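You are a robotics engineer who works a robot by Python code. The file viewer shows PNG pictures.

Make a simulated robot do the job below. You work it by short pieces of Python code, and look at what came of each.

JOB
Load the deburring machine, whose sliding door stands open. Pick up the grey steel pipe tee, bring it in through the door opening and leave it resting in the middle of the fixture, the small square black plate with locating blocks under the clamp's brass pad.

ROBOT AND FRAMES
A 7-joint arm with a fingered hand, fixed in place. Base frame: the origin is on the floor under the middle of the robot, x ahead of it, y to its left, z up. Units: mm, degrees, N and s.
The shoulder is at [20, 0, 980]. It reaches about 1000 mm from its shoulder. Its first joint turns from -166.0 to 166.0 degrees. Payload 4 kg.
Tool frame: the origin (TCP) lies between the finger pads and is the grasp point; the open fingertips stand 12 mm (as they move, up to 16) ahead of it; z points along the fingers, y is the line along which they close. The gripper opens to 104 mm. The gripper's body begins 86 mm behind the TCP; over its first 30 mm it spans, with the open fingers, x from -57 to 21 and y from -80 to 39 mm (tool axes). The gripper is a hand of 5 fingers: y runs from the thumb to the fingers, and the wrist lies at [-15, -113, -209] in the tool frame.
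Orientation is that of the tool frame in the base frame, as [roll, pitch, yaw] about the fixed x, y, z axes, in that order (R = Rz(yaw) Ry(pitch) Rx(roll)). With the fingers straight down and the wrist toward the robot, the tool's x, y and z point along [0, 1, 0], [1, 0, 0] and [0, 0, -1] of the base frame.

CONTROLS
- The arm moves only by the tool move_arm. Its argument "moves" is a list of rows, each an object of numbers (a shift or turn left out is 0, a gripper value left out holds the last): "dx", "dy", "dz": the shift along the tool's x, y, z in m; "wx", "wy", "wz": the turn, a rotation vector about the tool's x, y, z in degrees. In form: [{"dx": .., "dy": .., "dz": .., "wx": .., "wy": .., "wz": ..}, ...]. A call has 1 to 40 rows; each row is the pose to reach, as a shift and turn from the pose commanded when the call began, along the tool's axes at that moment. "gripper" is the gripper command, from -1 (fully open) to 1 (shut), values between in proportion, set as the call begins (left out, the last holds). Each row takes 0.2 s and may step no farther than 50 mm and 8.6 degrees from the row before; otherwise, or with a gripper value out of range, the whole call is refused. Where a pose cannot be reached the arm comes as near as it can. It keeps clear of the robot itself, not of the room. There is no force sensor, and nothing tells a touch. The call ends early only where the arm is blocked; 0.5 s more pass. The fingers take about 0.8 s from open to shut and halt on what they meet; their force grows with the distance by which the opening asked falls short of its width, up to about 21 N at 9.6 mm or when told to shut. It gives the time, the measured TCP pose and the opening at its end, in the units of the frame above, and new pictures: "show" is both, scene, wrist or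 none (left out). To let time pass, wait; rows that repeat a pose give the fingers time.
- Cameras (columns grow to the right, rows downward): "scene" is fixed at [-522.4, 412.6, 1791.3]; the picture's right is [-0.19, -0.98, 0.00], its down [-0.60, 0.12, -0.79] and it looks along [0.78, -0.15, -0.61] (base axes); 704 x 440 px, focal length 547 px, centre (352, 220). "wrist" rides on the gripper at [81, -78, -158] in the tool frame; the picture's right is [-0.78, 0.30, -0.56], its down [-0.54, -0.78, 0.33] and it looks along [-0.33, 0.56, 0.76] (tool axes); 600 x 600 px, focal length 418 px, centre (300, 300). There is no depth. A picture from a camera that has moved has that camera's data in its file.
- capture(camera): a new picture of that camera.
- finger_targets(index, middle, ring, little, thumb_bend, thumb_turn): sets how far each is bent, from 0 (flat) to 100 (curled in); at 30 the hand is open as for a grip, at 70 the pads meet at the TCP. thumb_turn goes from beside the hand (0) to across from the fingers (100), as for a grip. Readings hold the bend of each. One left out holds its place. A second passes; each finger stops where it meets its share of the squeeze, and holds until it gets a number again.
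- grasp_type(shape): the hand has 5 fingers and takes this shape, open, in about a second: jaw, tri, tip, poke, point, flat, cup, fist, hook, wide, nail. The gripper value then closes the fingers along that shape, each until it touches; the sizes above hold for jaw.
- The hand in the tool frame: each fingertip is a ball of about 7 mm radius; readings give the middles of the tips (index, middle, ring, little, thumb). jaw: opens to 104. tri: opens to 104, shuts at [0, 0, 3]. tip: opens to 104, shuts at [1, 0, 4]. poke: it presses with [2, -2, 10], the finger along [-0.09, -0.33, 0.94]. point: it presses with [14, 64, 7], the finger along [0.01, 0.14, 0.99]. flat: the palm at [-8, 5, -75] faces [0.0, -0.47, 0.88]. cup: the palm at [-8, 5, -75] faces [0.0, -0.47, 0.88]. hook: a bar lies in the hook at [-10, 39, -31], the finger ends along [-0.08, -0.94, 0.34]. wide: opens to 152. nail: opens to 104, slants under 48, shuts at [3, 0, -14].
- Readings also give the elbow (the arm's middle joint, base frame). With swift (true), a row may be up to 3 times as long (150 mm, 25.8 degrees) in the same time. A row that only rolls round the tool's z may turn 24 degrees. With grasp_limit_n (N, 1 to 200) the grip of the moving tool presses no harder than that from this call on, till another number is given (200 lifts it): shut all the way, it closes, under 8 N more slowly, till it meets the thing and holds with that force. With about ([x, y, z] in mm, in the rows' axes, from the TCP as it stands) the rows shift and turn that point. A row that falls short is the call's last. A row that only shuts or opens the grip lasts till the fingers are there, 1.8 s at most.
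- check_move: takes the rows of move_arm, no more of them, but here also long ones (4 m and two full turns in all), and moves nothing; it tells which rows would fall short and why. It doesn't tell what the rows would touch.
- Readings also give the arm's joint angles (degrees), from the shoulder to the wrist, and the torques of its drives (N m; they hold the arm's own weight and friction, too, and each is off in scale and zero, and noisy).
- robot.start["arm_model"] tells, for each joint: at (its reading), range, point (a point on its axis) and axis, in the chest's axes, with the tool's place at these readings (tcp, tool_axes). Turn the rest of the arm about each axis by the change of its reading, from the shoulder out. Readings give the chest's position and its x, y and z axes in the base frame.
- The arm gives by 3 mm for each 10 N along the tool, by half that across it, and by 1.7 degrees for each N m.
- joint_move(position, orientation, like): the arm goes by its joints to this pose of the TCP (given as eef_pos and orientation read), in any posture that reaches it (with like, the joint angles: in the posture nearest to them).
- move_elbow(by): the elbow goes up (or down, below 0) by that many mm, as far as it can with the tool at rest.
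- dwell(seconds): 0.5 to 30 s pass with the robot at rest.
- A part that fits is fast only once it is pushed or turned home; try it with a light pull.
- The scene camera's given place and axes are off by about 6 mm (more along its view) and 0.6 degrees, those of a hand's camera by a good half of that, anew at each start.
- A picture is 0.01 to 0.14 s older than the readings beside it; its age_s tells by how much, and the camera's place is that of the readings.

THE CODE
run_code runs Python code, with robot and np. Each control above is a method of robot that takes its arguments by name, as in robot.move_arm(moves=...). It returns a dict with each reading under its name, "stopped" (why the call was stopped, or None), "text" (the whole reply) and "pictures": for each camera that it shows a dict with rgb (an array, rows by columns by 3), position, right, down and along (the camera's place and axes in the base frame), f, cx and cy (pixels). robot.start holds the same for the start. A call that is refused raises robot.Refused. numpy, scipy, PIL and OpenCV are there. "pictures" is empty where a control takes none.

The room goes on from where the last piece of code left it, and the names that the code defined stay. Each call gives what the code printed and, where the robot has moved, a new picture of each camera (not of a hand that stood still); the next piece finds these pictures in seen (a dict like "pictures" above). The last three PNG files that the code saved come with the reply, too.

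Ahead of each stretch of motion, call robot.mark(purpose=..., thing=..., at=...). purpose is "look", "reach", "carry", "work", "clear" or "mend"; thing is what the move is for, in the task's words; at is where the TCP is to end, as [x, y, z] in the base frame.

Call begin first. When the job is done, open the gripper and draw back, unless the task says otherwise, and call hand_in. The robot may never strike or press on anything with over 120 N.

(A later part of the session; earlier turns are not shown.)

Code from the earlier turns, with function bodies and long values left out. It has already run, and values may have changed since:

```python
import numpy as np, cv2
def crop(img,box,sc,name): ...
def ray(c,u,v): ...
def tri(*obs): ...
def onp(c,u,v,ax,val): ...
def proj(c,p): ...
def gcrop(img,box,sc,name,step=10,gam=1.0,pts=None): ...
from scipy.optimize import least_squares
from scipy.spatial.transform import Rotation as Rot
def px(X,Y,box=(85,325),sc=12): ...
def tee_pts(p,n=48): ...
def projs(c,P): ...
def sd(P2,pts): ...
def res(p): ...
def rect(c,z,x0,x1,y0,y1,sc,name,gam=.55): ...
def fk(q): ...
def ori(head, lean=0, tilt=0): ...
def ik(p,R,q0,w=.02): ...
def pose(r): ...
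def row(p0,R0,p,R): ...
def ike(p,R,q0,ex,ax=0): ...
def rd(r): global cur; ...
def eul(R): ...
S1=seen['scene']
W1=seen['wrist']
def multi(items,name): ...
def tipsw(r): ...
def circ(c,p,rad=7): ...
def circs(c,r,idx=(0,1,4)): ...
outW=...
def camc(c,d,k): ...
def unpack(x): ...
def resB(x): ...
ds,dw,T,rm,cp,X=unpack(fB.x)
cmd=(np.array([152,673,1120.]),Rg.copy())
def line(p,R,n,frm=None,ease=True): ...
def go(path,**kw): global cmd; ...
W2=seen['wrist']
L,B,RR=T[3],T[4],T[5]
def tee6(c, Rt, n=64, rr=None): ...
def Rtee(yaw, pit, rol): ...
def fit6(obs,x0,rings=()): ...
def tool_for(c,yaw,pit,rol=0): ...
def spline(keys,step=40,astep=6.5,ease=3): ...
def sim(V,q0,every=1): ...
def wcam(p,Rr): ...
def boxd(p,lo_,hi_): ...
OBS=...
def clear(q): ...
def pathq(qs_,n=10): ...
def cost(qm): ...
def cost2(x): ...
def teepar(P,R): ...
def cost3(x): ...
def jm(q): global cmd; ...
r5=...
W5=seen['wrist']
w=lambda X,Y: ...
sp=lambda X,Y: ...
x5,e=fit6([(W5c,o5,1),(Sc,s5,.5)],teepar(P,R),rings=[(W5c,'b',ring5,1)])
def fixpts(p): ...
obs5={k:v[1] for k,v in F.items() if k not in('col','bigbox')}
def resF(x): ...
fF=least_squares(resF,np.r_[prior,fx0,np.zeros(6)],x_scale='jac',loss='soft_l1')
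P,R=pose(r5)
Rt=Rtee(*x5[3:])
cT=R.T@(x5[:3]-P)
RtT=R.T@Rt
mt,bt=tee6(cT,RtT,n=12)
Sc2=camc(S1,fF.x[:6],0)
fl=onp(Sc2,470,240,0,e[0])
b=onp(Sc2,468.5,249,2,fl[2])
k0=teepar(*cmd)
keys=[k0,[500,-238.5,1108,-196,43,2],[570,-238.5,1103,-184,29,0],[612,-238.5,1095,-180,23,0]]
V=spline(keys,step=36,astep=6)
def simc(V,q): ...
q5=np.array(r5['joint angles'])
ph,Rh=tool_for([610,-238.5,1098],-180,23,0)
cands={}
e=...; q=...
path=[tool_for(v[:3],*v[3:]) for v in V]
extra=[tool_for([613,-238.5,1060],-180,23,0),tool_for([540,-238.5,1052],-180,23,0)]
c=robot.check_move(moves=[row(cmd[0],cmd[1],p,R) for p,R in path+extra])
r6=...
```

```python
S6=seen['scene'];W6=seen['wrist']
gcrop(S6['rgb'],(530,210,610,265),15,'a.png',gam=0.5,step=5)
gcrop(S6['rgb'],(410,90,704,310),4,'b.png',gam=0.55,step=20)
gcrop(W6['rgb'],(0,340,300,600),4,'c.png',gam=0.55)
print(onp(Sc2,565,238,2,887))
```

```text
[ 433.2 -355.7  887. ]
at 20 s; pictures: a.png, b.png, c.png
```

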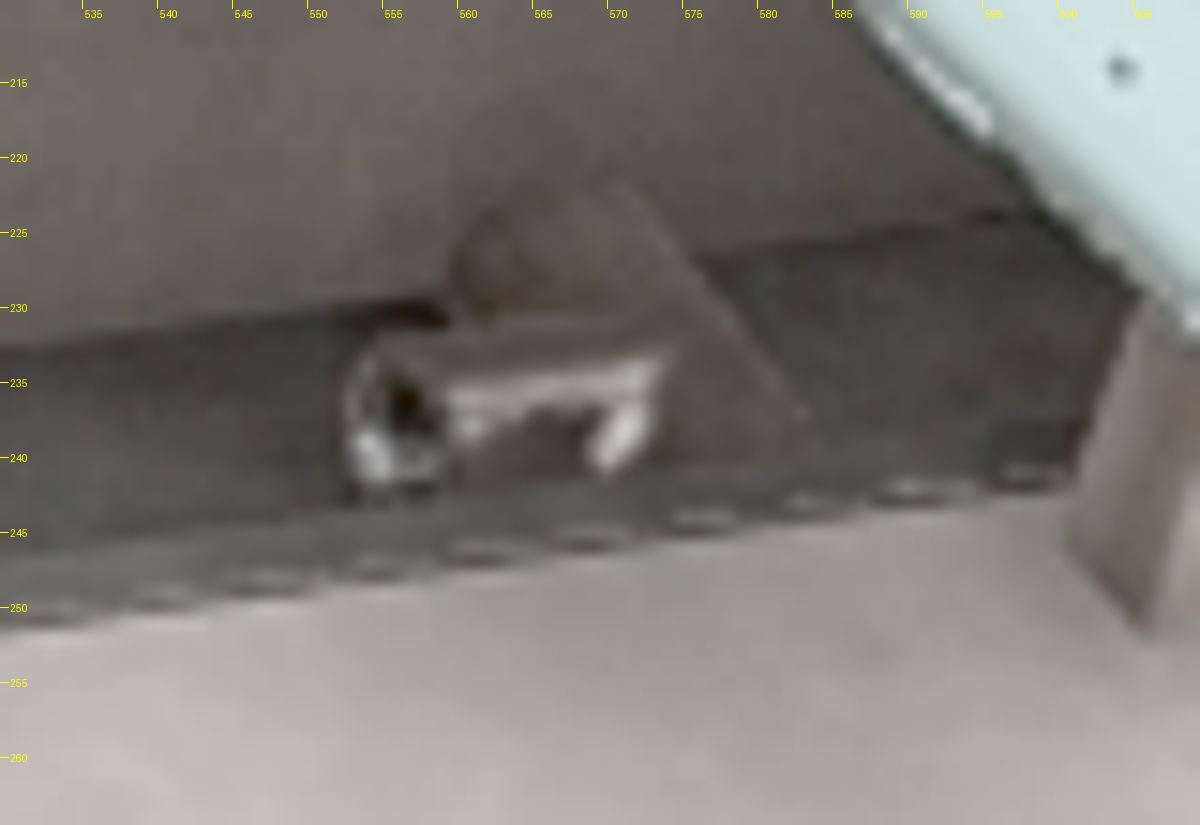

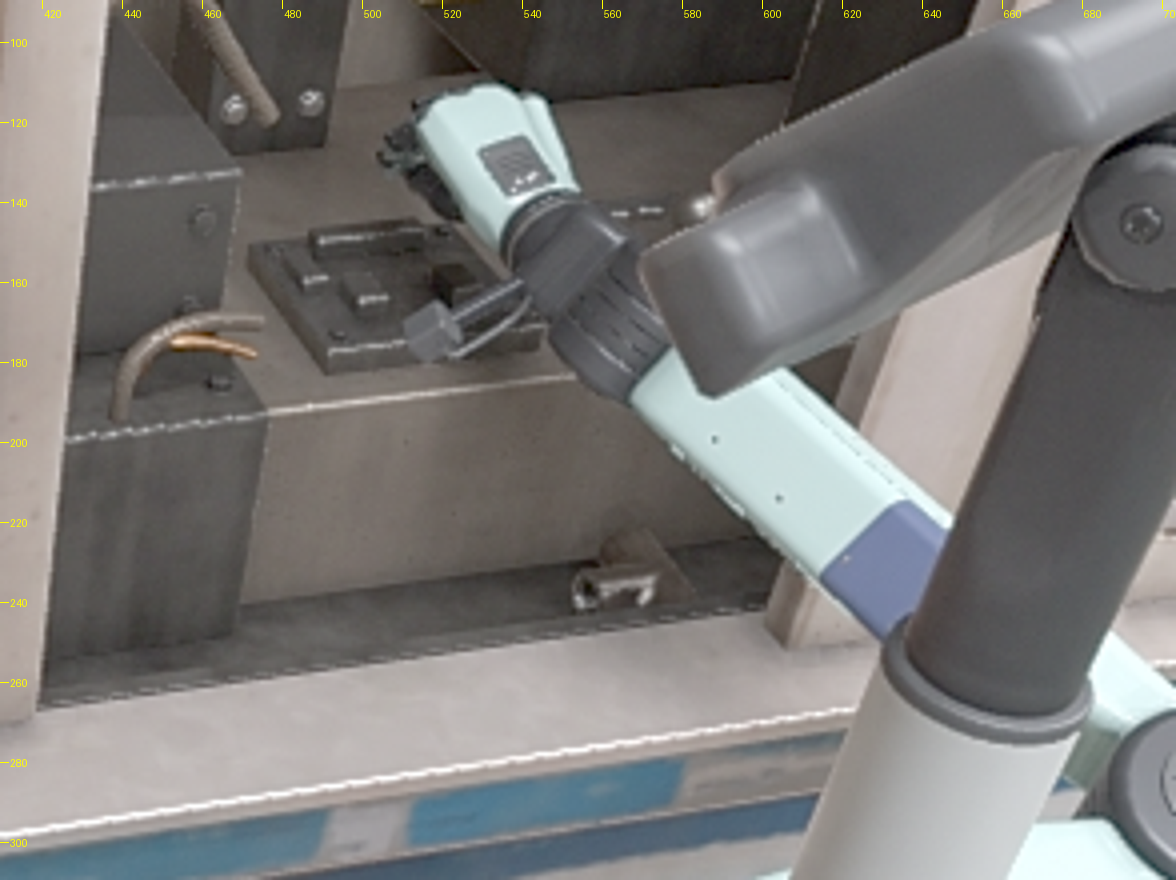

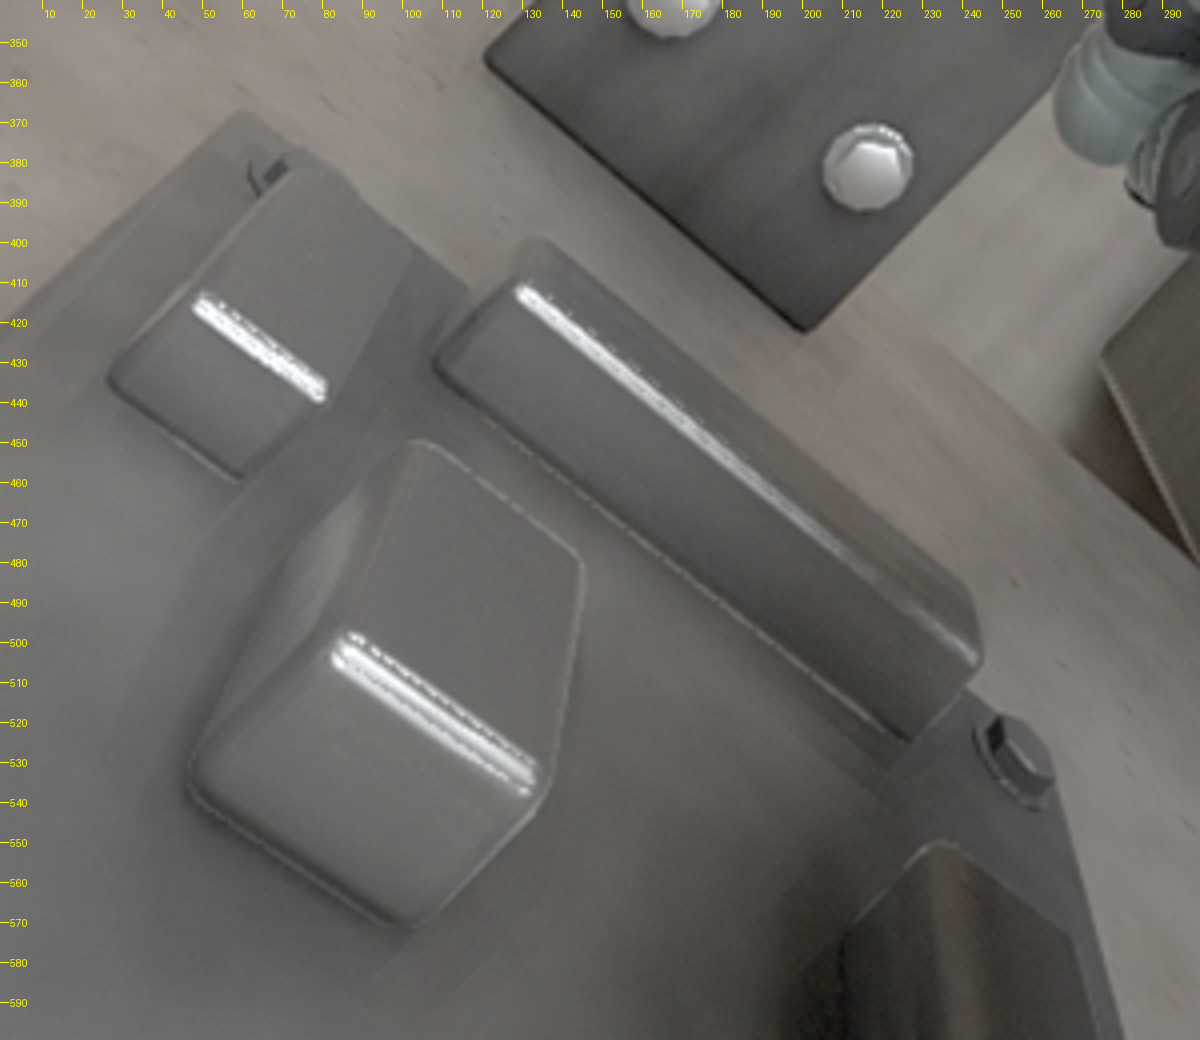

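```python
w6=lambda X,Y:px(X,Y,box=(0,340),sc=4)
obs6={'b_l':w6(517,288),'b_r':w6(982,664),'l_l':w6(193,299),'l_r':w6(328,400),'fl_l':w6(332,652),'fl_r':w6(540,790),'b_l0':w6(428,366),'l_l0':w6(105,380),'fl_l0':w6(183,792),'fl_r0':w6(405,936),'p_bl':w6(240,106),'fl_bl':w6(412,435),'fr_bl':w6(935,835)}
views=[(W5,obs5),(W6,obs6)]
fF=least_squares(resF,np.r_[fF.x,np.zeros(6)],x_scale='jac',loss='soft_l1')
print(fF.x[:12].round(2).tolist());print(fF.x[12:29]);print(fF.fun[-32:]);print(np.sqrt(np.diag(np.linalg.inv(fF.jac.T@fF.jac)))[12:29])
ds2,dw2=fF.x[:6],fF.x[6:12];Sc2=camc(S1,ds2,0);W5c=camc(W5,dw2,0);W6c=camc(W6,dw2,0)
gcrop(W5['rgb'],(0,340,600,600),2,'a.png',gam=0.45,step=20)
gcrop(W6['rgb'],(410,100,570,250),6,'b.png',gam=0.7)
gcrop(S1['rgb'],(505,70,540,95),24,'c.png',gam=0.7,step=5)
```

```text
[-1.51, 2.0, -17.62, -0.12, 0.47, 0.14, -1.3, -2.11, 4.14, -0.6, 0.17, 0.0]
[ 595.7 -239.9 1040.5    0.2   67.4   74.3   13.3   40.1   38.5   -5.1   51.4   65.7  -36.    23.2   42.7   -4.5   19.4]
[ 0.2 -0.1 -0.1 -0.1  0.2  0.5 -0.8 -0.6 -0.2 -0.6  1.4 -4.3  1.4 -4.  -1.1 -1.  -0.3  2.1  0.1  1.7 -8.5  6.5  1.1 -0.1  0.1 -0.2  0.5 -0.8  0.1  2.8 -0.2  1.2]
[2.  1.2 1.3 0.2 0.7 0.5 0.3 0.8 0.4 0.8 0.6 0.6 0.7 0.2 0.4 0.9 0.8]
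at 20 s; pictures: a.png, b.png, c.png
```

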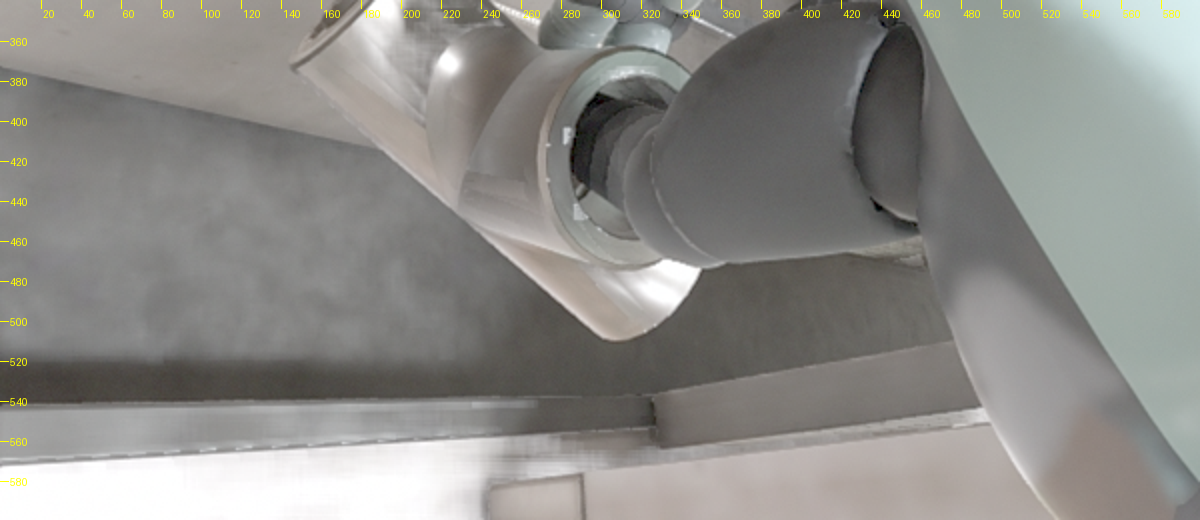

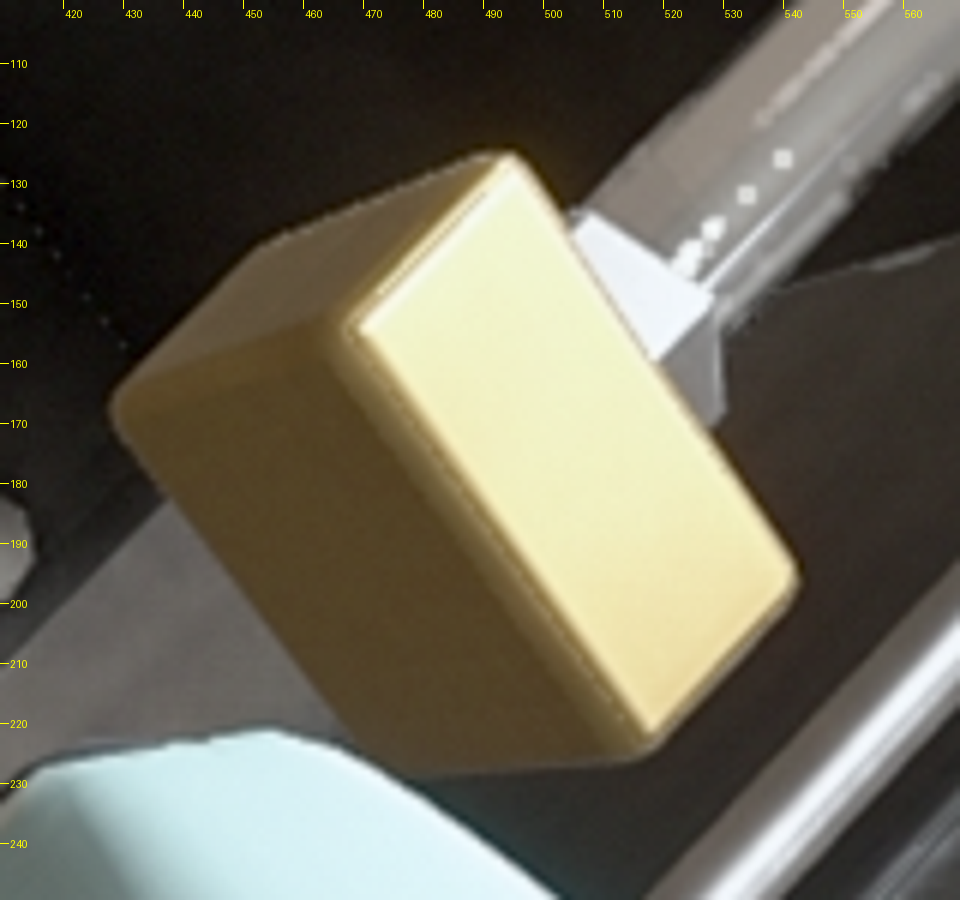

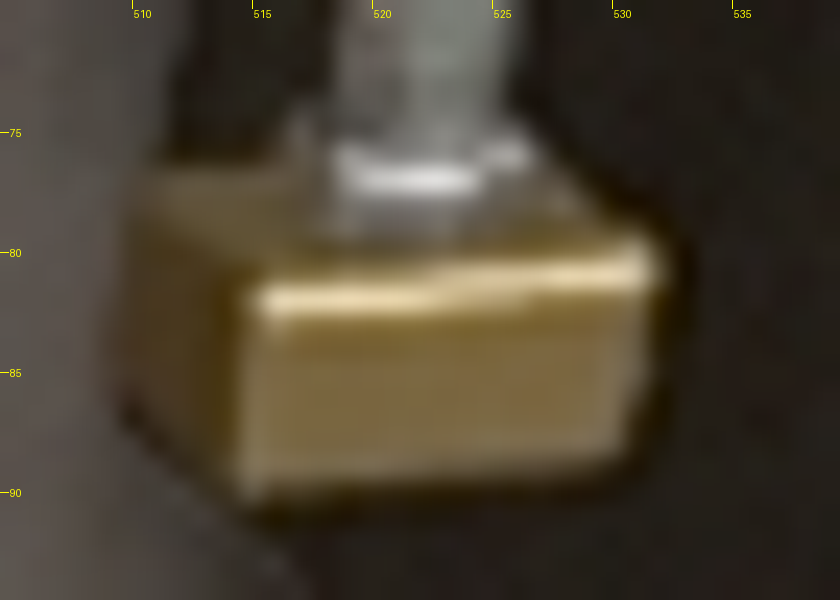

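```python
print('pad',tri((Sc2,514.5,90),(W6c,466.5,154.5)),tri((Sc2,530.3,88.3),(W6c,517.5,224)),tri((Sc2,509.3,86),(W6c,427.5,167.5)))
print('table edge',onp(Sc2,476,192.5,2,1021),onp(W5c,0,246,2,1021),onp(W5c,186,318,2,1021))
print('floor',onp(Sc2,470,240,0,498),onp(Sc2,580,226.5,0,498),onp(W5c,0,372,0,498),onp(W5c,186,413,0,498))
for z in(930,936,942):
    print(z,'lip in',onp(Sc2,555,244.3,2,z),onp(W5c,0,541,2,z),onp(W5c,326,537,2,z),'lip out',onp(Sc2,555,248.5,2,z),onp(W5c,0,571,2,z),onp(W5c,326,553,2,z))
print('post',onp(W5c,328,563,2,932),onp(W5c,242,582,2,932),onp(W5c,292,576,0,358),'scene',onp(Sc2,606,252,2,932),onp(Sc2,601,246,2,932))
a=onp(W5c,326,537,2,936);print(onp(W5c,476,510,0,a[0]),onp(W5c,476,510,1,a[1]))
s6=[px(*p,box=(530,210),sc=15) for p in [(345,400),(365,350),(400,328),(447,290),(460,235),(510,190),(570,168),(620,178),(700,265),(760,350),(815,425),(350,480),(400,500)]]
def r6f(x):
    m,br=tee6(np.array([x[0],x[1],865+RR]),Rtee(x[2],0,0));return np.minimum(sd(projs(Sc2,m),s6),sd(projs(Sc2,br),s6))
f6=least_squares(r6f,[435,-370,90]);print(f6.x,f6.fun)
m,br=tee6(np.array([f6.x[0],f6.x[1],865+RR]),Rtee(f6.x[2],0,0),n=24)
gcrop(S6['rgb'],(530,210,610,265),15,'a.png',gam=0.5,step=5,pts=np.vstack([projs(Sc2,m),projs(Sc2,br)]))
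```

```text
pad (array([ 598.6, -219.6, 1239.8]), [0.5, 0.5]) (array([ 598.8, -260.9, 1240.6]), [0.4, 0.4]) (array([ 626.2, -218.9, 1238. ]), [0.6, 0.6])
table edge [ 497.4 -113.7 1021. ] [ 497.2 -140.7 1021. ] [ 497.7 -255.8 1021. ]
floor [ 498.  -120.4  865.2] [ 498.  -443.8  860.6] [ 498.  -192.9  860.6] [ 498.  -372.1  858.1]
930 lip in [ 369.2 -282.6  930. ] [ 371.9 -203.4  930. ] [ 369.9 -501.3  930. ] lip out [ 354.6 -274.9  930. ] [ 357.3 -207.3  930. ] [ 355.8 -498.4  930. ]
936 lip in [ 363.  -277.8  936. ] [ 371.3 -201.6  936. ] [ 369.3 -493.7  936. ] lip out [ 348.5 -270.1  936. ] [ 357.  -205.4  936. ] [ 355.5 -490.9  936. ]
942 lip in [ 356.7 -273.   942. ] [ 370.7 -199.8  942. ] [ 368.7 -486.1  942. ] lip out [ 342.3 -265.3  942. ] [ 356.6 -203.5  942. ] [ 355.2 -483.3  942. ]
post [ 347.1 -497.3  932. ] [ 339.4 -383.5  932. ] [  358.  14770.3 14957.3] scene [ 316.2 -388.1  932. ] [ 338.9 -388.6  932. ]
[ 369.3 -477.  1101.1] [ 370.6 -493.7 1094.9]
[ 435.8 -384.7   87. ] [ 0.4 -0.   0.1  0.2  0.  -0.2 -0.2 -0.4  0.1 -0.2 -0.3  0.7 -1.8]
at 20 s; pictures: a.png
```

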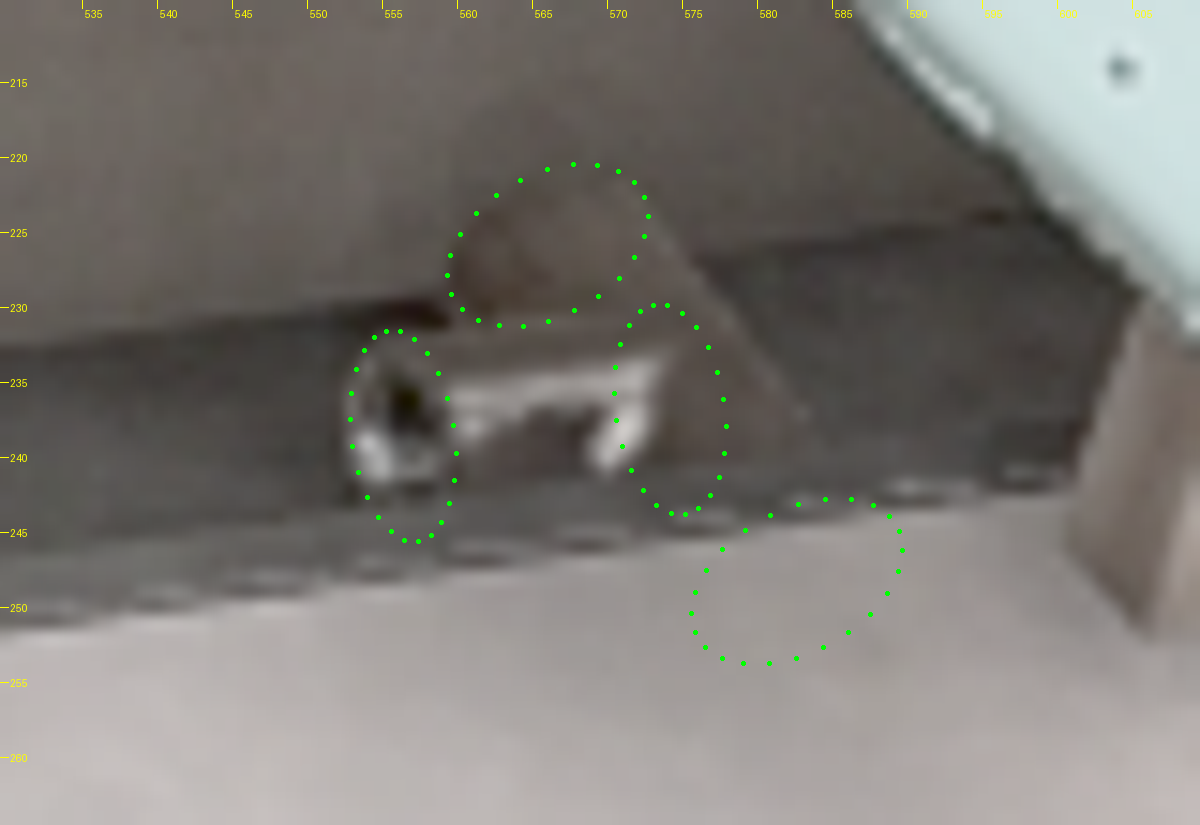

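```python
OBS.update(postR=([314,-1200,0],[342,-383,2200]),wallR=([340,-1200,0],[372,-495,2200]),sill=([262,-900,0],[372,140,932]),table=([497,-700,0],[900,0,1021]),plate=([528,-315,0],[664,-165,1041]),pad=([598,-262,1238],[627,-218,1500]),beam=([570,-330,1315],[900,-185,1600]),hose=([455,-130,0],[560,50,1105]),boxR=([500,-700,0],[900,-400,1200]))
camv=np.array([-.33,.56,.76]);camr=np.array([-.78,.3,-.56]);camd=np.array([-.54,-.78,.33])
cambody=np.array([[81,-78,-158]+i*camr*13+j*camd*13-k*camv for i in(-1,1) for j in(-1,1) for k in(-2,24)])
tt=np.linspace(0,6.28,10,endpoint=False)[:,None]
flange=np.array([-15,-64,-143])+33*(np.cos(tt)*[1,0,0]+np.sin(tt)*[0,.8,-.6])
def hand(fy=74,ty=-68):
    return np.vstack([cambody,flange,[[15,fy,8],[15,fy-14,12],[-37,fy,8],[-52,fy-5,-12],[18,max(fy,55),-40],[-55,max(fy,55),-45],[24,42,-86],[-58,42,-86],[-58,-60,-110],[22,-80,-100],[10,ty,10],[-10,ty,10]]])
handpts=hand(25,-20)
def blend(keys,step=36,astep=6.5,ease=2):
    # keys: (p,R); smooth path through them
    Rr=keys[-1][1];K=[np.r_[p,np.degrees(Rot.from_matrix(R@Rr.T).as_rotvec())] for p,R in keys]
    return [(v[:3],Rot.from_rotvec(np.radians(v[3:])).as_matrix()@Rr) for v in spline(K,step,astep,ease)]
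def simp(path,q,thr=45,every=1):
    q=np.array(q,float)
    for i,(p,Rr) in enumerate(path):
        q,e=ik(p,Rr,q);c=clear(q)
        if i%every==0 or i==len(path)-1:print(p.round(),'q',q.round(),'el',fk(q)[2][3].round(),'wr',fk(q)[2][5].round(),round(e,1),{k:round(a) for k,a in c.items() if a<thr})
    return q
Rt2=ori(-93,-20)
keys=[cmd,(np.array([545,-255,1118.]),ori(-12,5,42)),(np.array([485,-305,1105.]),ori(-50,-10,18)),(np.array([460,-360,1060.]),ori(-83,-19,3)),(np.array([460,-380,1005.]),Rt2)]
path=blend(keys);q=simp(path,r6['joint angles'])
handpts=hand(52,-46)
q=simp([(np.array([472,-388,z]),Rt2) for z in(950,910,884)],q)
```

```text
[ 603. -241. 1118.] q [ -88.  -75.  -74.  105. -131.   18.   47.] el [  10. -368. 1076.] wr [ 367. -257. 1148.] 0.0 {'hose': 36, 'pad': 45}
[ 586. -244. 1118.] q [ -87.  -73.  -72.  108. -130.   26.   51.] el [  -1. -363. 1089.] wr [ 351. -240. 1162.] 0.0 {'hose': 44}
[ 570. -247. 1118.] q [ -85.  -71.  -71.  110. -128.   32.   54.] el [ -10. -357. 1106.] wr [ 339. -225. 1175.] 0.0 {}
[ 555. -252. 1118.] q [ -84.  -68.  -69.  111. -125.   39.   57.] el [ -18. -350. 1124.] wr [ 330. -213. 1188.] 0.0 {}
[ 542. -256. 1118.] q [ -83.  -65.  -68.  112. -121.   44.   60.] el [ -23. -342. 1139.] wr [ 325. -203. 1201.] 0.0 {}
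[ 530. -262. 1117.] q [ -82.  -63.  -67.  111. -117.   49.   62.] el [ -26. -335. 1153.] wr [ 322. -196. 1214.] 0.0 {}
[ 520. -269. 1116.] q [ -82.  -61.  -66.  110. -112.   54.   64.] el [ -27. -328. 1165.] wr [ 322. -193. 1226.] 0.0 {}
[ 510. -277. 1114.] q [ -82.  -59.  -66.  109. -108.   58.   65.] el [ -27. -323. 1175.] wr [ 324. -193. 1238.] 0.0 {}
[ 501. -285. 1112.] q [ -82.  -58.  -66.  107. -104.   62.   67.] el [ -26. -318. 1182.] wr [ 327. -196. 1248.] 0.0 {}
[ 493. -294. 1109.] q [ -82.  -57.  -66.  105. -101.   66.   69.] el [ -24. -315. 1189.] wr [ 331. -200. 1257.] 0.0 {'boxR': 42}
[ 486. -304. 1105.] q [-82. -56. -67. 103. -98.  69.  72.] el [ -23. -312. 1193.] wr [ 336. -206. 1263.] 0.0 {'boxR': 42}
[ 479. -313. 1102.] q [-82. -55. -68. 102. -97.  72.  76.] el [ -22. -309. 1197.] wr [ 339. -212. 1266.] 0.0 {}
[ 473. -322. 1096.] q [-82. -55. -69. 101. -96.  75.  80.] el [ -21. -308. 1199.] wr [ 342. -219. 1267.] 0.0 {'boxR': 43}
[ 468. -332. 1090.] q [-83. -54. -70. 100. -95.  77.  85.] el [ -20. -307. 1201.] wr [ 346. -226. 1265.] 0.0 {'boxR': 29}
[ 463. -342. 1081.] q [-83. -54. -72.  99. -94.  79.  90.] el [ -18. -306. 1202.] wr [ 350. -234. 1261.] 0.0 {'boxR': 21}
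[ 461. -352. 1070.] q [-84. -54. -74.  98. -94.  80.  95.] el [ -14. -307. 1202.] wr [ 357. -241. 1254.] 0.0 {'boxR': 25}
[ 460. -363. 1054.] q [-85. -55. -77.  98. -94.  82. 100.] el [  -7. -309. 1200.] wr [ 366. -250. 1242.] 0.0 {'postR': 39, 'table': 33, 'boxR': 25}
[ 460. -375. 1022.] q [-86. -56. -81.  98. -96.  82. 107.] el [   1. -315. 1192.] wr [ 376. -258. 1212.] 0.0 {'postR': 34, 'table': 19, 'boxR': 23}
[ 460. -380. 1005.] q [-87. -57. -83.  99. -97.  82. 110.] el [   5. -318. 1188.] wr [ 380. -262. 1196.] 0.0 {'postR': 32, 'table': 19, 'boxR': 24}
[ 472 -388  950] q [ -90.  -61.  -88.  100. -102.   79.  114.] el [  18. -332. 1165.] wr [ 392. -270. 1141.] 0.0 {'postR': 44, 'table': 9, 'boxR': 12}
[ 472 -388  910] q [ -90.  -64.  -92.  102. -106.   78.  118.] el [  22. -340. 1149.] wr [ 392. -270. 1101.] 0.0 {'postR': 44, 'sill': 30, 'table': 9, 'plate': 40, 'boxR': 12}
[ 472 -388  884] q [ -91.  -65.  -94.  104. -109.   76.  120.] el [  25. -346. 1138.] wr [ 392. -270. 1075.] 0.0 {'postR': 44, 'sill': 19, 'table': 9, 'plate': 24, 'boxR': 12}
at 20 s; pictures: none, as the robot has not moved
```

```python
robot.mark(purpose='mend',thing='grey steel pipe tee',at=[470,-388,884])
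keys=[cmd,(np.array([540,-253,1118.]),ori(-12,5,42)),(np.array([475,-298,1108.]),ori(-50,-10,18)),(np.array([452,-355,1065.]),ori(-83,-19,3)),(np.array([456,-378,1005.]),Rt2)]
path=blend(keys,step=40,astep=7.2)
r7=go(path)
```

```text
{'stopped': None, 'time_s': 24.1, 'eef_pos': [454.7, -379.1, 1005.3], 'orientation': [179.9, -20.0, -3.1], 'opening': 0.0, 'bend': [71.0, 72.0, 100.0, 100.0, 70.0, 100.0], 'fingertips': [[9.8, 3.8, 3.2], [-11.1, 2.8, 2.0], [-25.5, -5.5, -65.8], [-37.2, -4.6, -71.2], [0.1, 3.9, 0.2]], 'joint angles': [-85.9, -51.1, -86.8, 99.2, -91.8, 76.9, 111.1], 'joint torques': [-0.05, 18.16, 6.4, -5.25, -0.86, -0.04, 0.09], 'elbow': [-0.5, -295.5, 1217.5]}
at 24 s; pictures: scene, wrist
```

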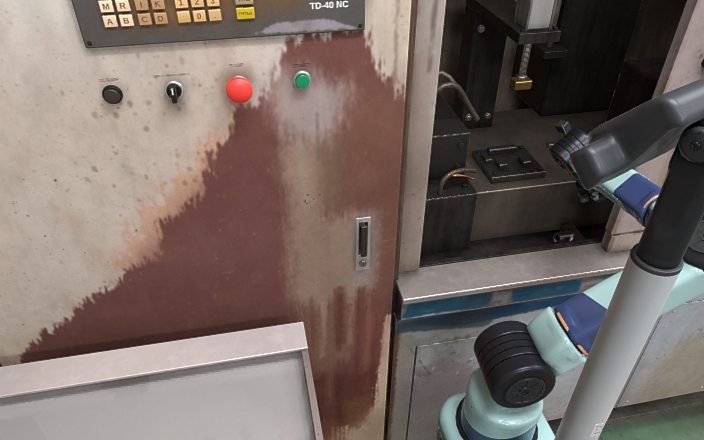

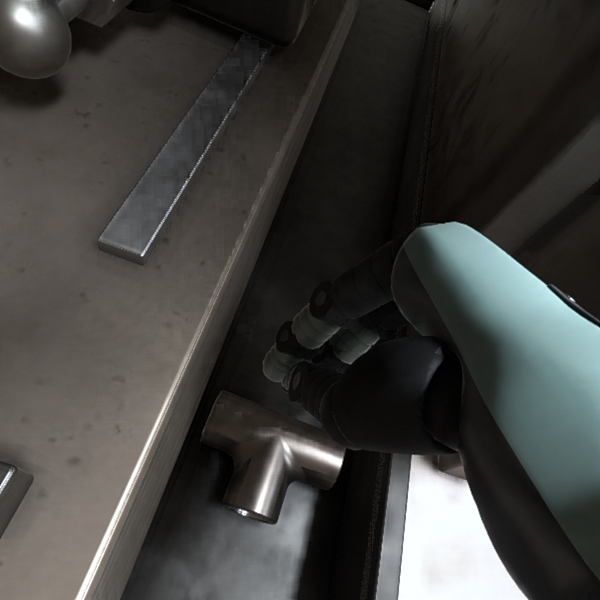

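```python
S7=seen['scene'];W7=seen['wrist'];W7c=camc(W7,dw2,0)
gcrop(W7['rgb'],(180,370,370,540),6,'a.png',gam=0.5)
gcrop(W7['rgb'],(0,0,600,600),2,'b.png',gam=0.5,step=20,pts=circs(W7c,r7))
```

```text
at 24 s; pictures: a.png, b.png
```

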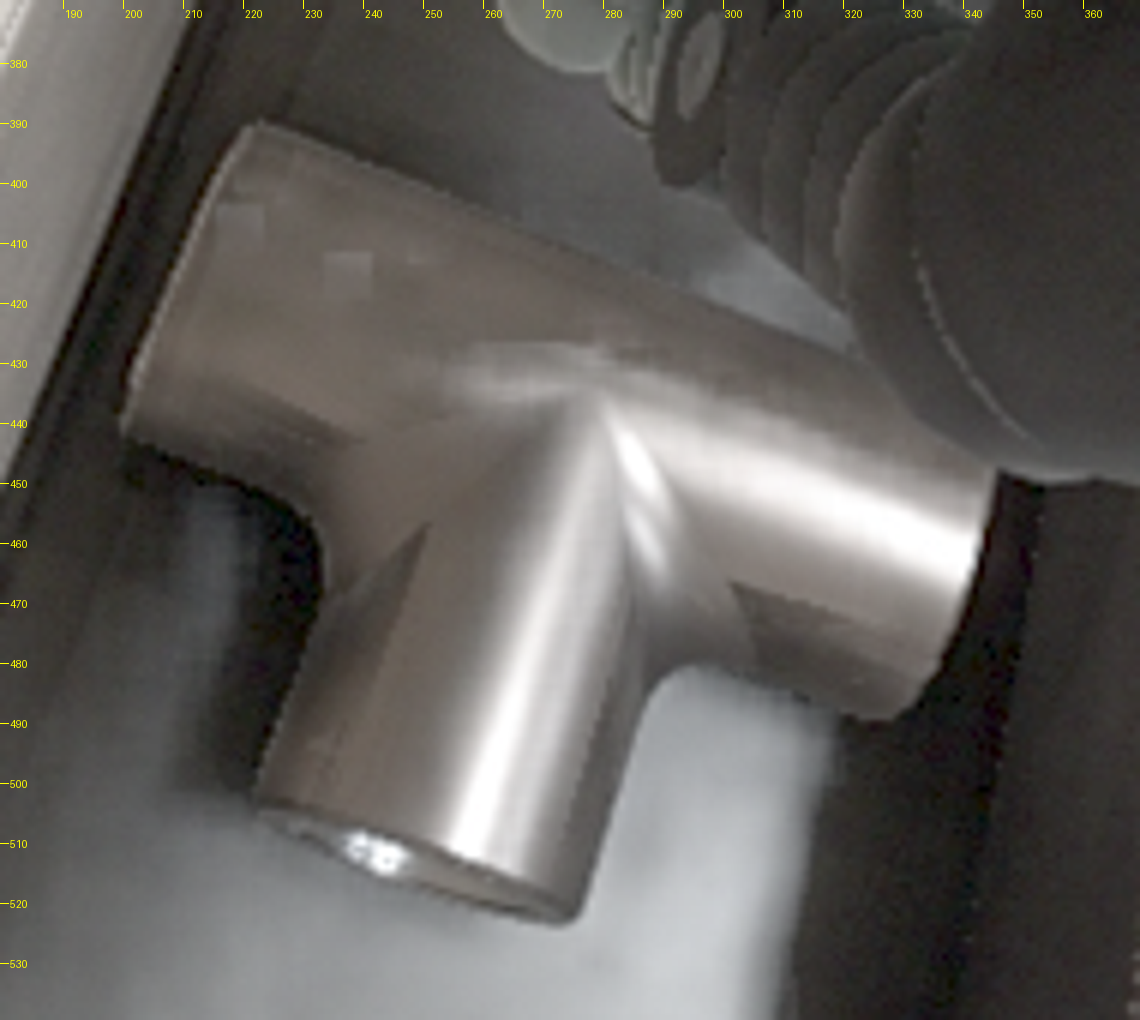

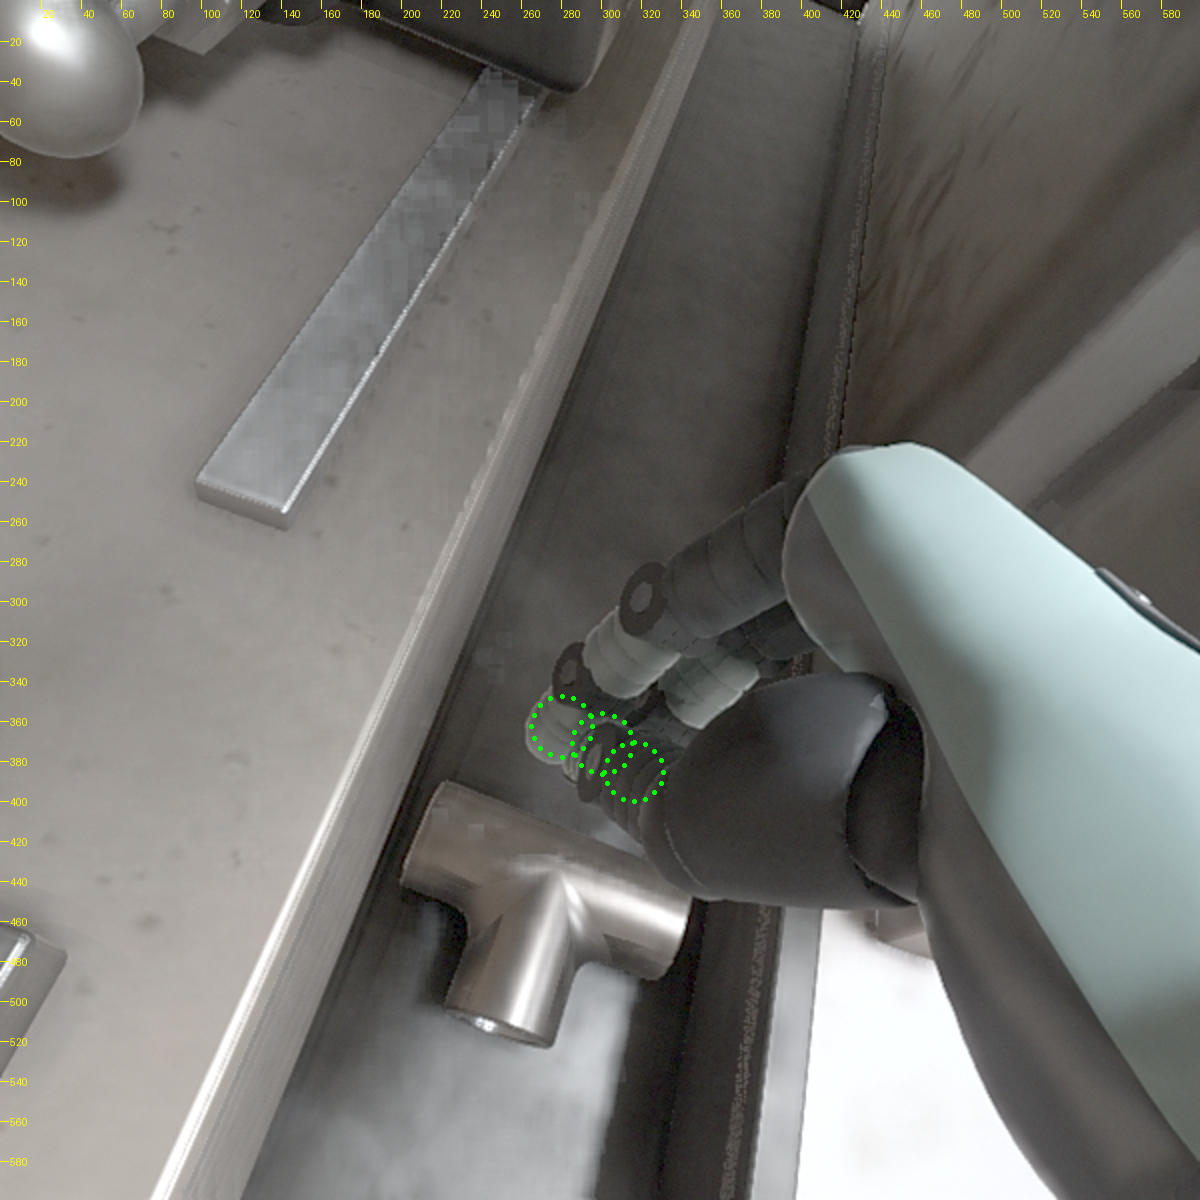

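```python
o7=[px(*p,box=(180,370),sc=6) for p in [(255,120),(400,172),(600,255),(800,338),(225,155),(170,275),(130,375),(120,432),(170,455),(250,485),(300,660),(275,740),(255,812),(300,845),(400,887),(500,918),(560,927),(580,912),(610,810),(635,730),(780,690),(880,720),(915,700),(960,615),(995,490)]]
def fitflat(obs,x0):
    def r(x):
        m,br=tee6(x[:3],Rtee(x[3],0,0));return np.concatenate([np.minimum(sd(projs(c,m),p),sd(projs(c,br),p))*w_ for c,p,w_ in obs])
    f=least_squares(r,x0,loss='soft_l1');return f.x,f.fun
for d in(np.zeros(6),dw,dw2):
    C=camc(W7,d,0)
    x,e=fitflat([(C,o7,1)],[440,-388,879,87]);print(x,np.abs(e).max())
    x7,e=fitflat([(C,o7,1),(Sc2,s6[:-1],1.5)],[440,-388,879,87]);print('  +scene',x7,np.abs(e).max())
    print('  table top edge',onp(C,79,598,2,1021),onp(C,156,426,2,1021),' foot',onp(C,120,598,2,860),onp(C,210.5,371,2,860),'sill foot',onp(C,335,598,2,860),'lip',onp(C,376,598,2,930),'plate corner',onp(C,16,466,2,1040.5))
m,br=tee6(x7[:3],Rtee(x7[3],0,0))
gcrop(W7['rgb'],(180,370,370,540),6,'a.png',gam=0.5,pts=np.vstack([projs(W7c,m),projs(W7c,br)]))
```

```text
[ 441.7 -380.8  887.6   87.6] 1.4426175040070177
  +scene [ 441.2 -381.3  885.6   87.4] 3.930124731071942
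  table top edge [ 502.3 -283.5 1021. ] [ 502.4 -335.9 1021. ]  foot [ 500.1 -271.1  860. ] [ 501. -423.  860.] sill foot [ 368.3 -302.5  860. ] lip [ 370.5 -307.6  930. ] plate corner [ 531.3 -309.6 1040.5]
[ 441.3 -382.7  883.8   87.5] 1.4650277842448247
  +scene [ 440.9 -383.1  882.4   87.4] 2.6882436921230806
  table top edge [ 501.9 -286.  1021. ] [ 501.9 -337.1 1021. ]  foot [ 499.6 -273.4  860. ] [ 500.3 -423.5  860. ] sill foot [ 369.3 -304.3  860. ] lip [ 372.  -309.3  930. ] plate corner [ 530.  -311.5 1040.5]
[ 441.5 -381.6  884.7   87.4] 1.5555011051563667
  +scene [ 441.2 -382.   883.4   87.3] 3.330774035432057
  table top edge [ 502.8 -286.1 1021. ] [ 502.7 -337.6 1021. ]  foot [ 500.1 -272.2  860. ] [ 500.3 -422.5  860. ] sill foot [ 369.  -302.8  860. ] lip [ 371.8 -308.5  930. ] plate corner [ 531.1 -312.1 1040.5]
at 24 s; pictures: a.png
```

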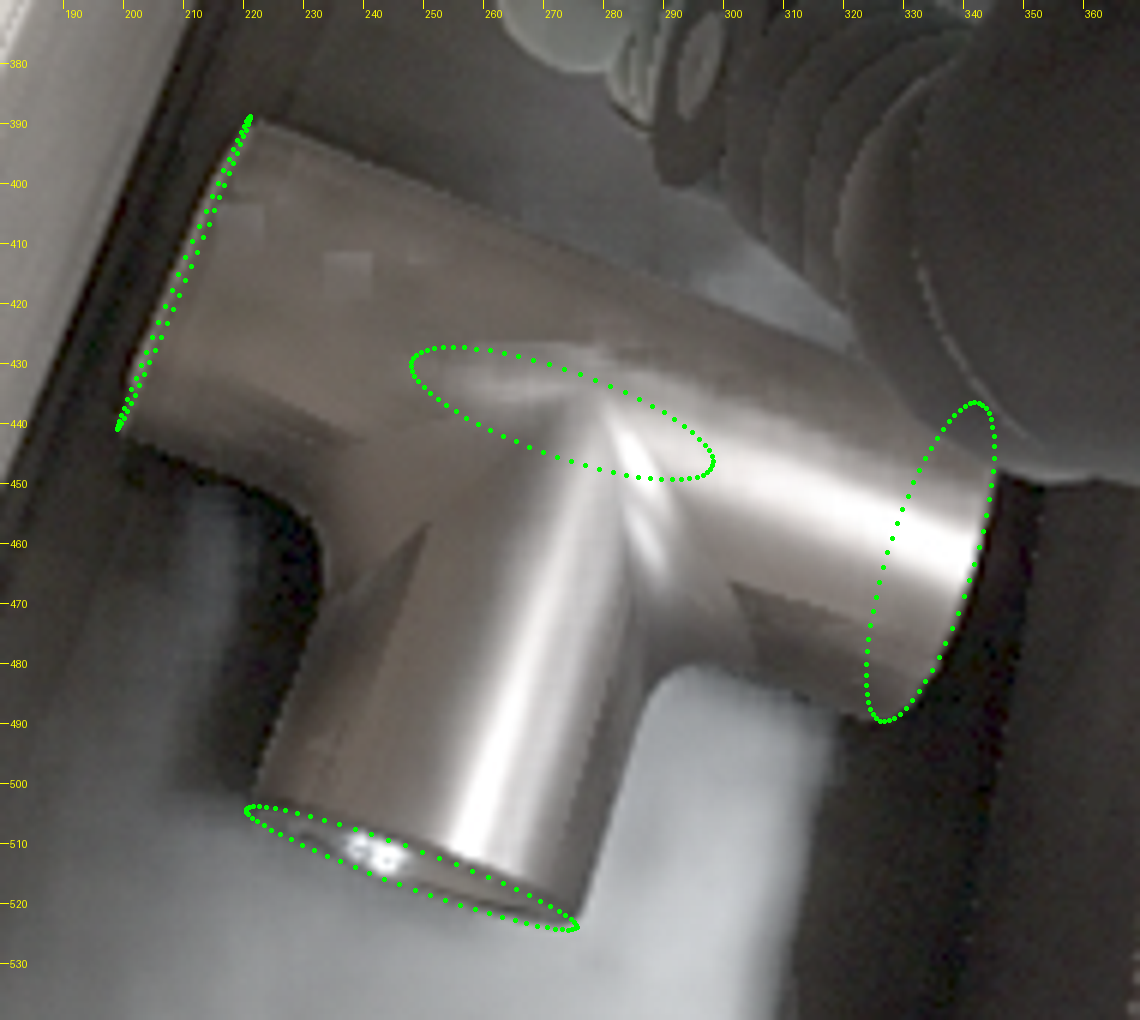

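```python
tc=np.array([441.2,-382.5,883.]);tyaw=87.4
Rt2=ori(tyaw-180,-20)
adir=np.array([np.sin(np.radians(tyaw)),-np.cos(np.radians(tyaw)),0])
pg2=tc+adir*30
print(pg2)
robot.mark(purpose='mend',thing='grey steel pipe tee',at=[float(a) for a in pg2+[0,0,6]])
rd(robot.grasp_type(shape='jaw'))
path=[(pg2+np.array(d),Rt2) for d in([-12,4,108],[-8,2,80],[-3,0,52],[0,0,28],[0,0,16])]
r8=go(path,gripper=-0.2)
print(tipsw(r8)-tc)
```

```text
[ 471.2 -383.9  883. ]
{'stopped': None, 'time_s': 25.1, 'eef_pos': [454.8, -378.9, 1005.3], 'orientation': [179.9, -19.9, -3.1], 'opening': 96.9, 'bend': [32.0, 32.0, 37.0, 45.0, 33.0, 98.0], 'fingertips': [[6.8, 57.2, 3.3], [-9.6, 56.8, 4.9], [-28.2, 49.4, 2.4], [-41.8, 43.8, -14.5], [-0.1, -52.4, 4.0]], 'joint angles': [-85.9, -51.0, -86.8, 99.2, -91.8, 76.9, 111.0], 'joint torques': [0.58, 17.86, 6.77, -5.64, -0.89, -0.04, -0.01], 'elbow': [-0.5, -295.5, 1217.5]}
{'stopped': None, 'time_s': 26.6, 'eef_pos': [471.2, -383.0, 899.8], 'orientation': [-180.0, -19.8, -2.6], 'opening': 63.8, 'bend': [45.0, 46.0, 45.0, 46.0, 46.0, 99.0], 'fingertips': [[6.4, 39.7, 3.6], [-10.4, 39.6, 3.9], [-27.4, 39.1, 1.4], [-43.0, 41.5, -12.4], [0.5, -39.9, 3.4]], 'joint angles': [-91.0, -58.6, -97.5, 103.7, -103.3, 71.6, 120.6], 'joint torques': [0.04, 19.15, 6.84, -4.03, -0.92, -0.03, 0.08], 'elbow': [22.9, -322.0, 1177.2]}
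[[ 35.4 -40.5  15.6]
 [ 19.7 -39.7   9.6]
 [  2.9 -38.4   6.2]
 [-16.5 -39.9  13.9]
 [ 33.4  39.3  13.8]]
at 27 s; pictures: scene, wrist
```

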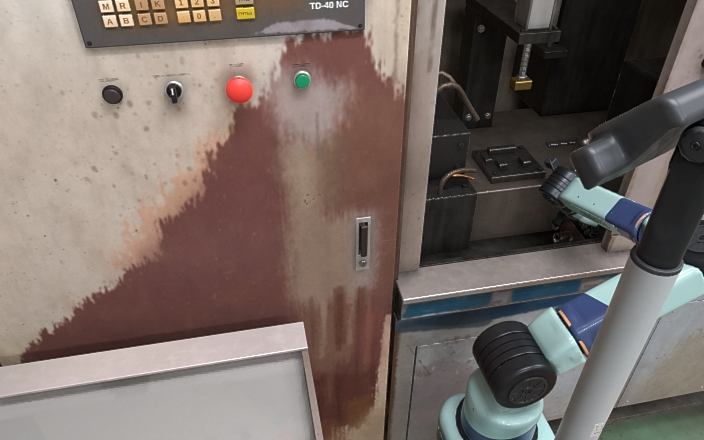

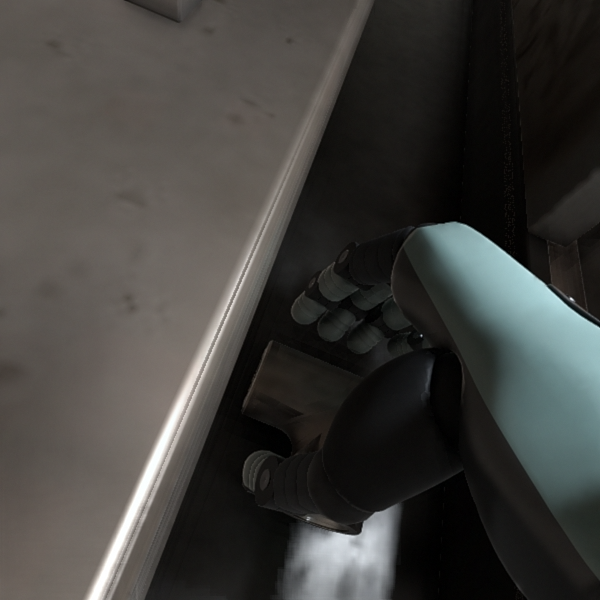

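```python
S8=seen['scene'];W8=seen['wrist'];W8c=camc(W8,dw,0)
m,br=tee6(tc,Rtee(tyaw,0,0),n=40)
gcrop(W8['rgb'],(220,280,440,560),4,'a.png',gam=0.4,pts=np.vstack([projs(W8c,m),projs(W8c,br),circs(W8c,r8,(0,1,2,3,4))]))
gcrop(W8['rgb'],(220,280,440,560),4,'b.png',gam=0.4)
```

```text
at 27 s; pictures: a.png, b.png
```

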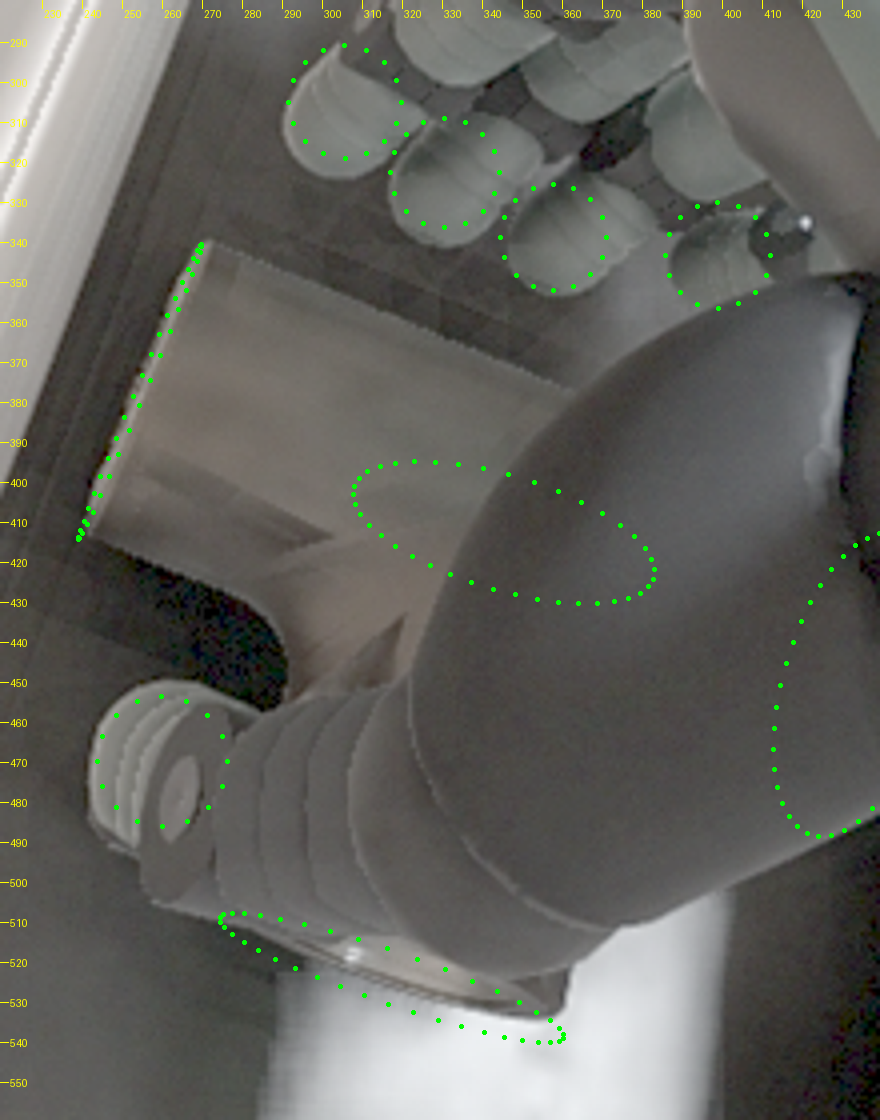

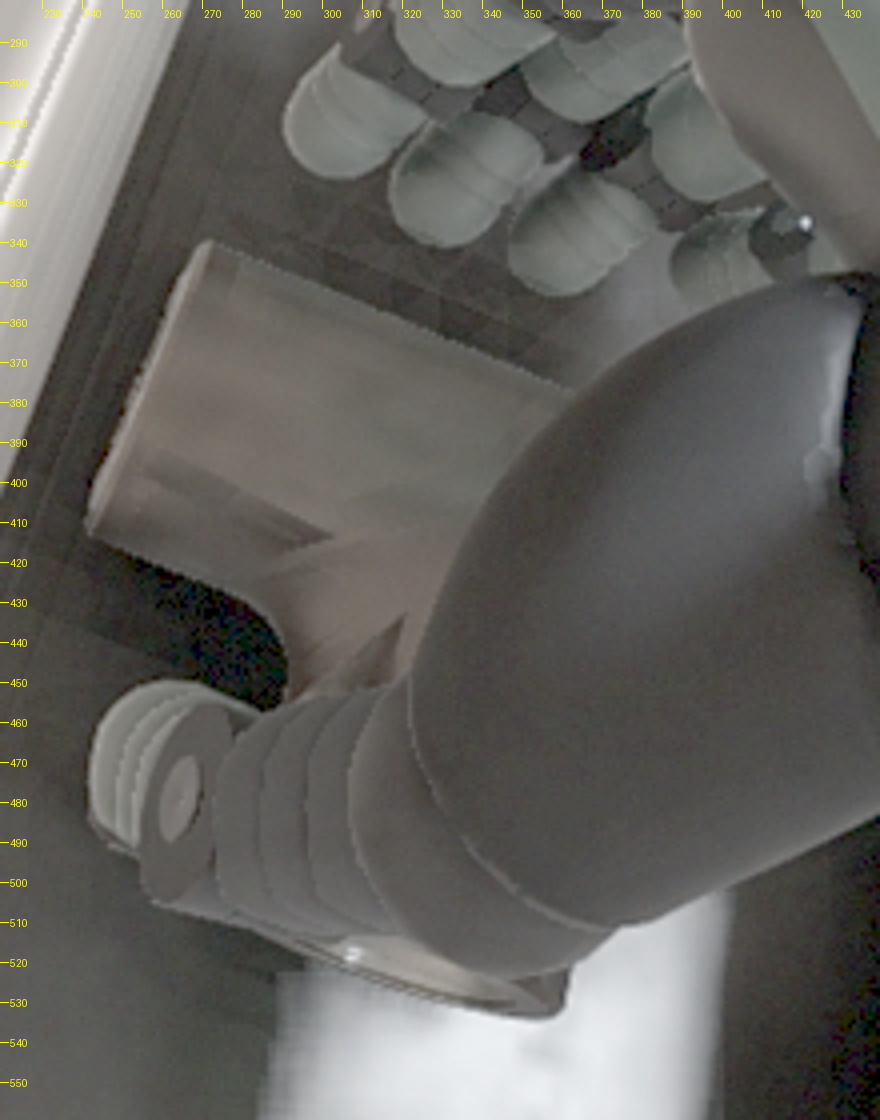

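```python
o8=[px(*p,box=(220,280),sc=4) for p in [(208,240),(300,280),(440,335),(560,388),(175,280),(130,385),(92,490),(86,528),(130,555),(200,582),(300,965),(400,995),(480,1012),(545,1021),(565,1005),(572,965)]]
for d in(dw,dw2):
    x,e=fitflat([(camc(W8,d,0),o8,1)],[440,-383,880,87]);print('W8 only',x,np.abs(e).max())
    x,e=fitflat([(camc(W8,d,0),o8,1),(camc(W7,d,0),o7,1)],[440,-383,880,87]);print('both',x,e)
# same measure on the first close view, where the height (1008.7) was known from many features
o2=[px(*p,box=(175,245),sc=4) for p in [(63,310),(80,230),(130,160),(200,100),(280,75),(315,87),(450,215),(600,365),(740,495),(85,362),(180,430),(200,660),(152,775),(175,812),(250,858),(350,892),(500,845),(520,750)]]
for d in(dw,dw2):print('W2 only',fitflat([(camc(W2,d,0),o2,1)],[145,688,1009,-45])[0],'W1+W2',fitflat([(camc(W2,d,0),o2,1),(camc(W1,d,0),outW,1)],[145,688,1009,-45])[0])
```

```text
W8 only [ 441.9 -384.   882.1   88. ] 2.0447159145178944
both [ 441.5 -383.2  882.9   87.6] [ 0.5  0.1  0.7 -0.1  1.2  1.2  0.3 -1.6 -0.  -0.2  0.5 -1.3 -2.8 -3.2 -0.8 -0.9 -0.4  0.3 -0.5 -1.2  0.   0.5  0.4  0.5  1.1  1.1 -0.4 -1.1 -0.9  0.3  0.5  0.5  0.1  0.3  0.3  0.6  1.6  0.5  1.   1.1  1.3]
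W8 only [ 442.3 -383.8  883.    87.9] 2.162334693496348
both [ 441.8 -382.3  884.5   86.9] [ 0.5  0.2  1.2  0.7  1.9  1.7  0.5 -1.4 -0.5 -0.9 -0.9 -3.  -4.7 -4.9 -0.8 -1.1 -1.4 -0.5 -1.  -1.4 -0.   0.3  0.   1.5  2.   1.8 -1.  -1.8 -0.6  0.7  0.9  0.7  0.3  0.9  0.8  0.9  1.5  0.2  0.9  1.   1. ]
W2 only [ 144.9  688.8 1006.8  -44.2] W1+W2 [ 144.9  689.  1007.1  -44.6]
W2 only [ 144.5  688.2 1007.1  -44.4] W1+W2 [ 144.9  688.2 1007.7  -45. ]
at 27 s; pictures: none, as the robot has not moved
```

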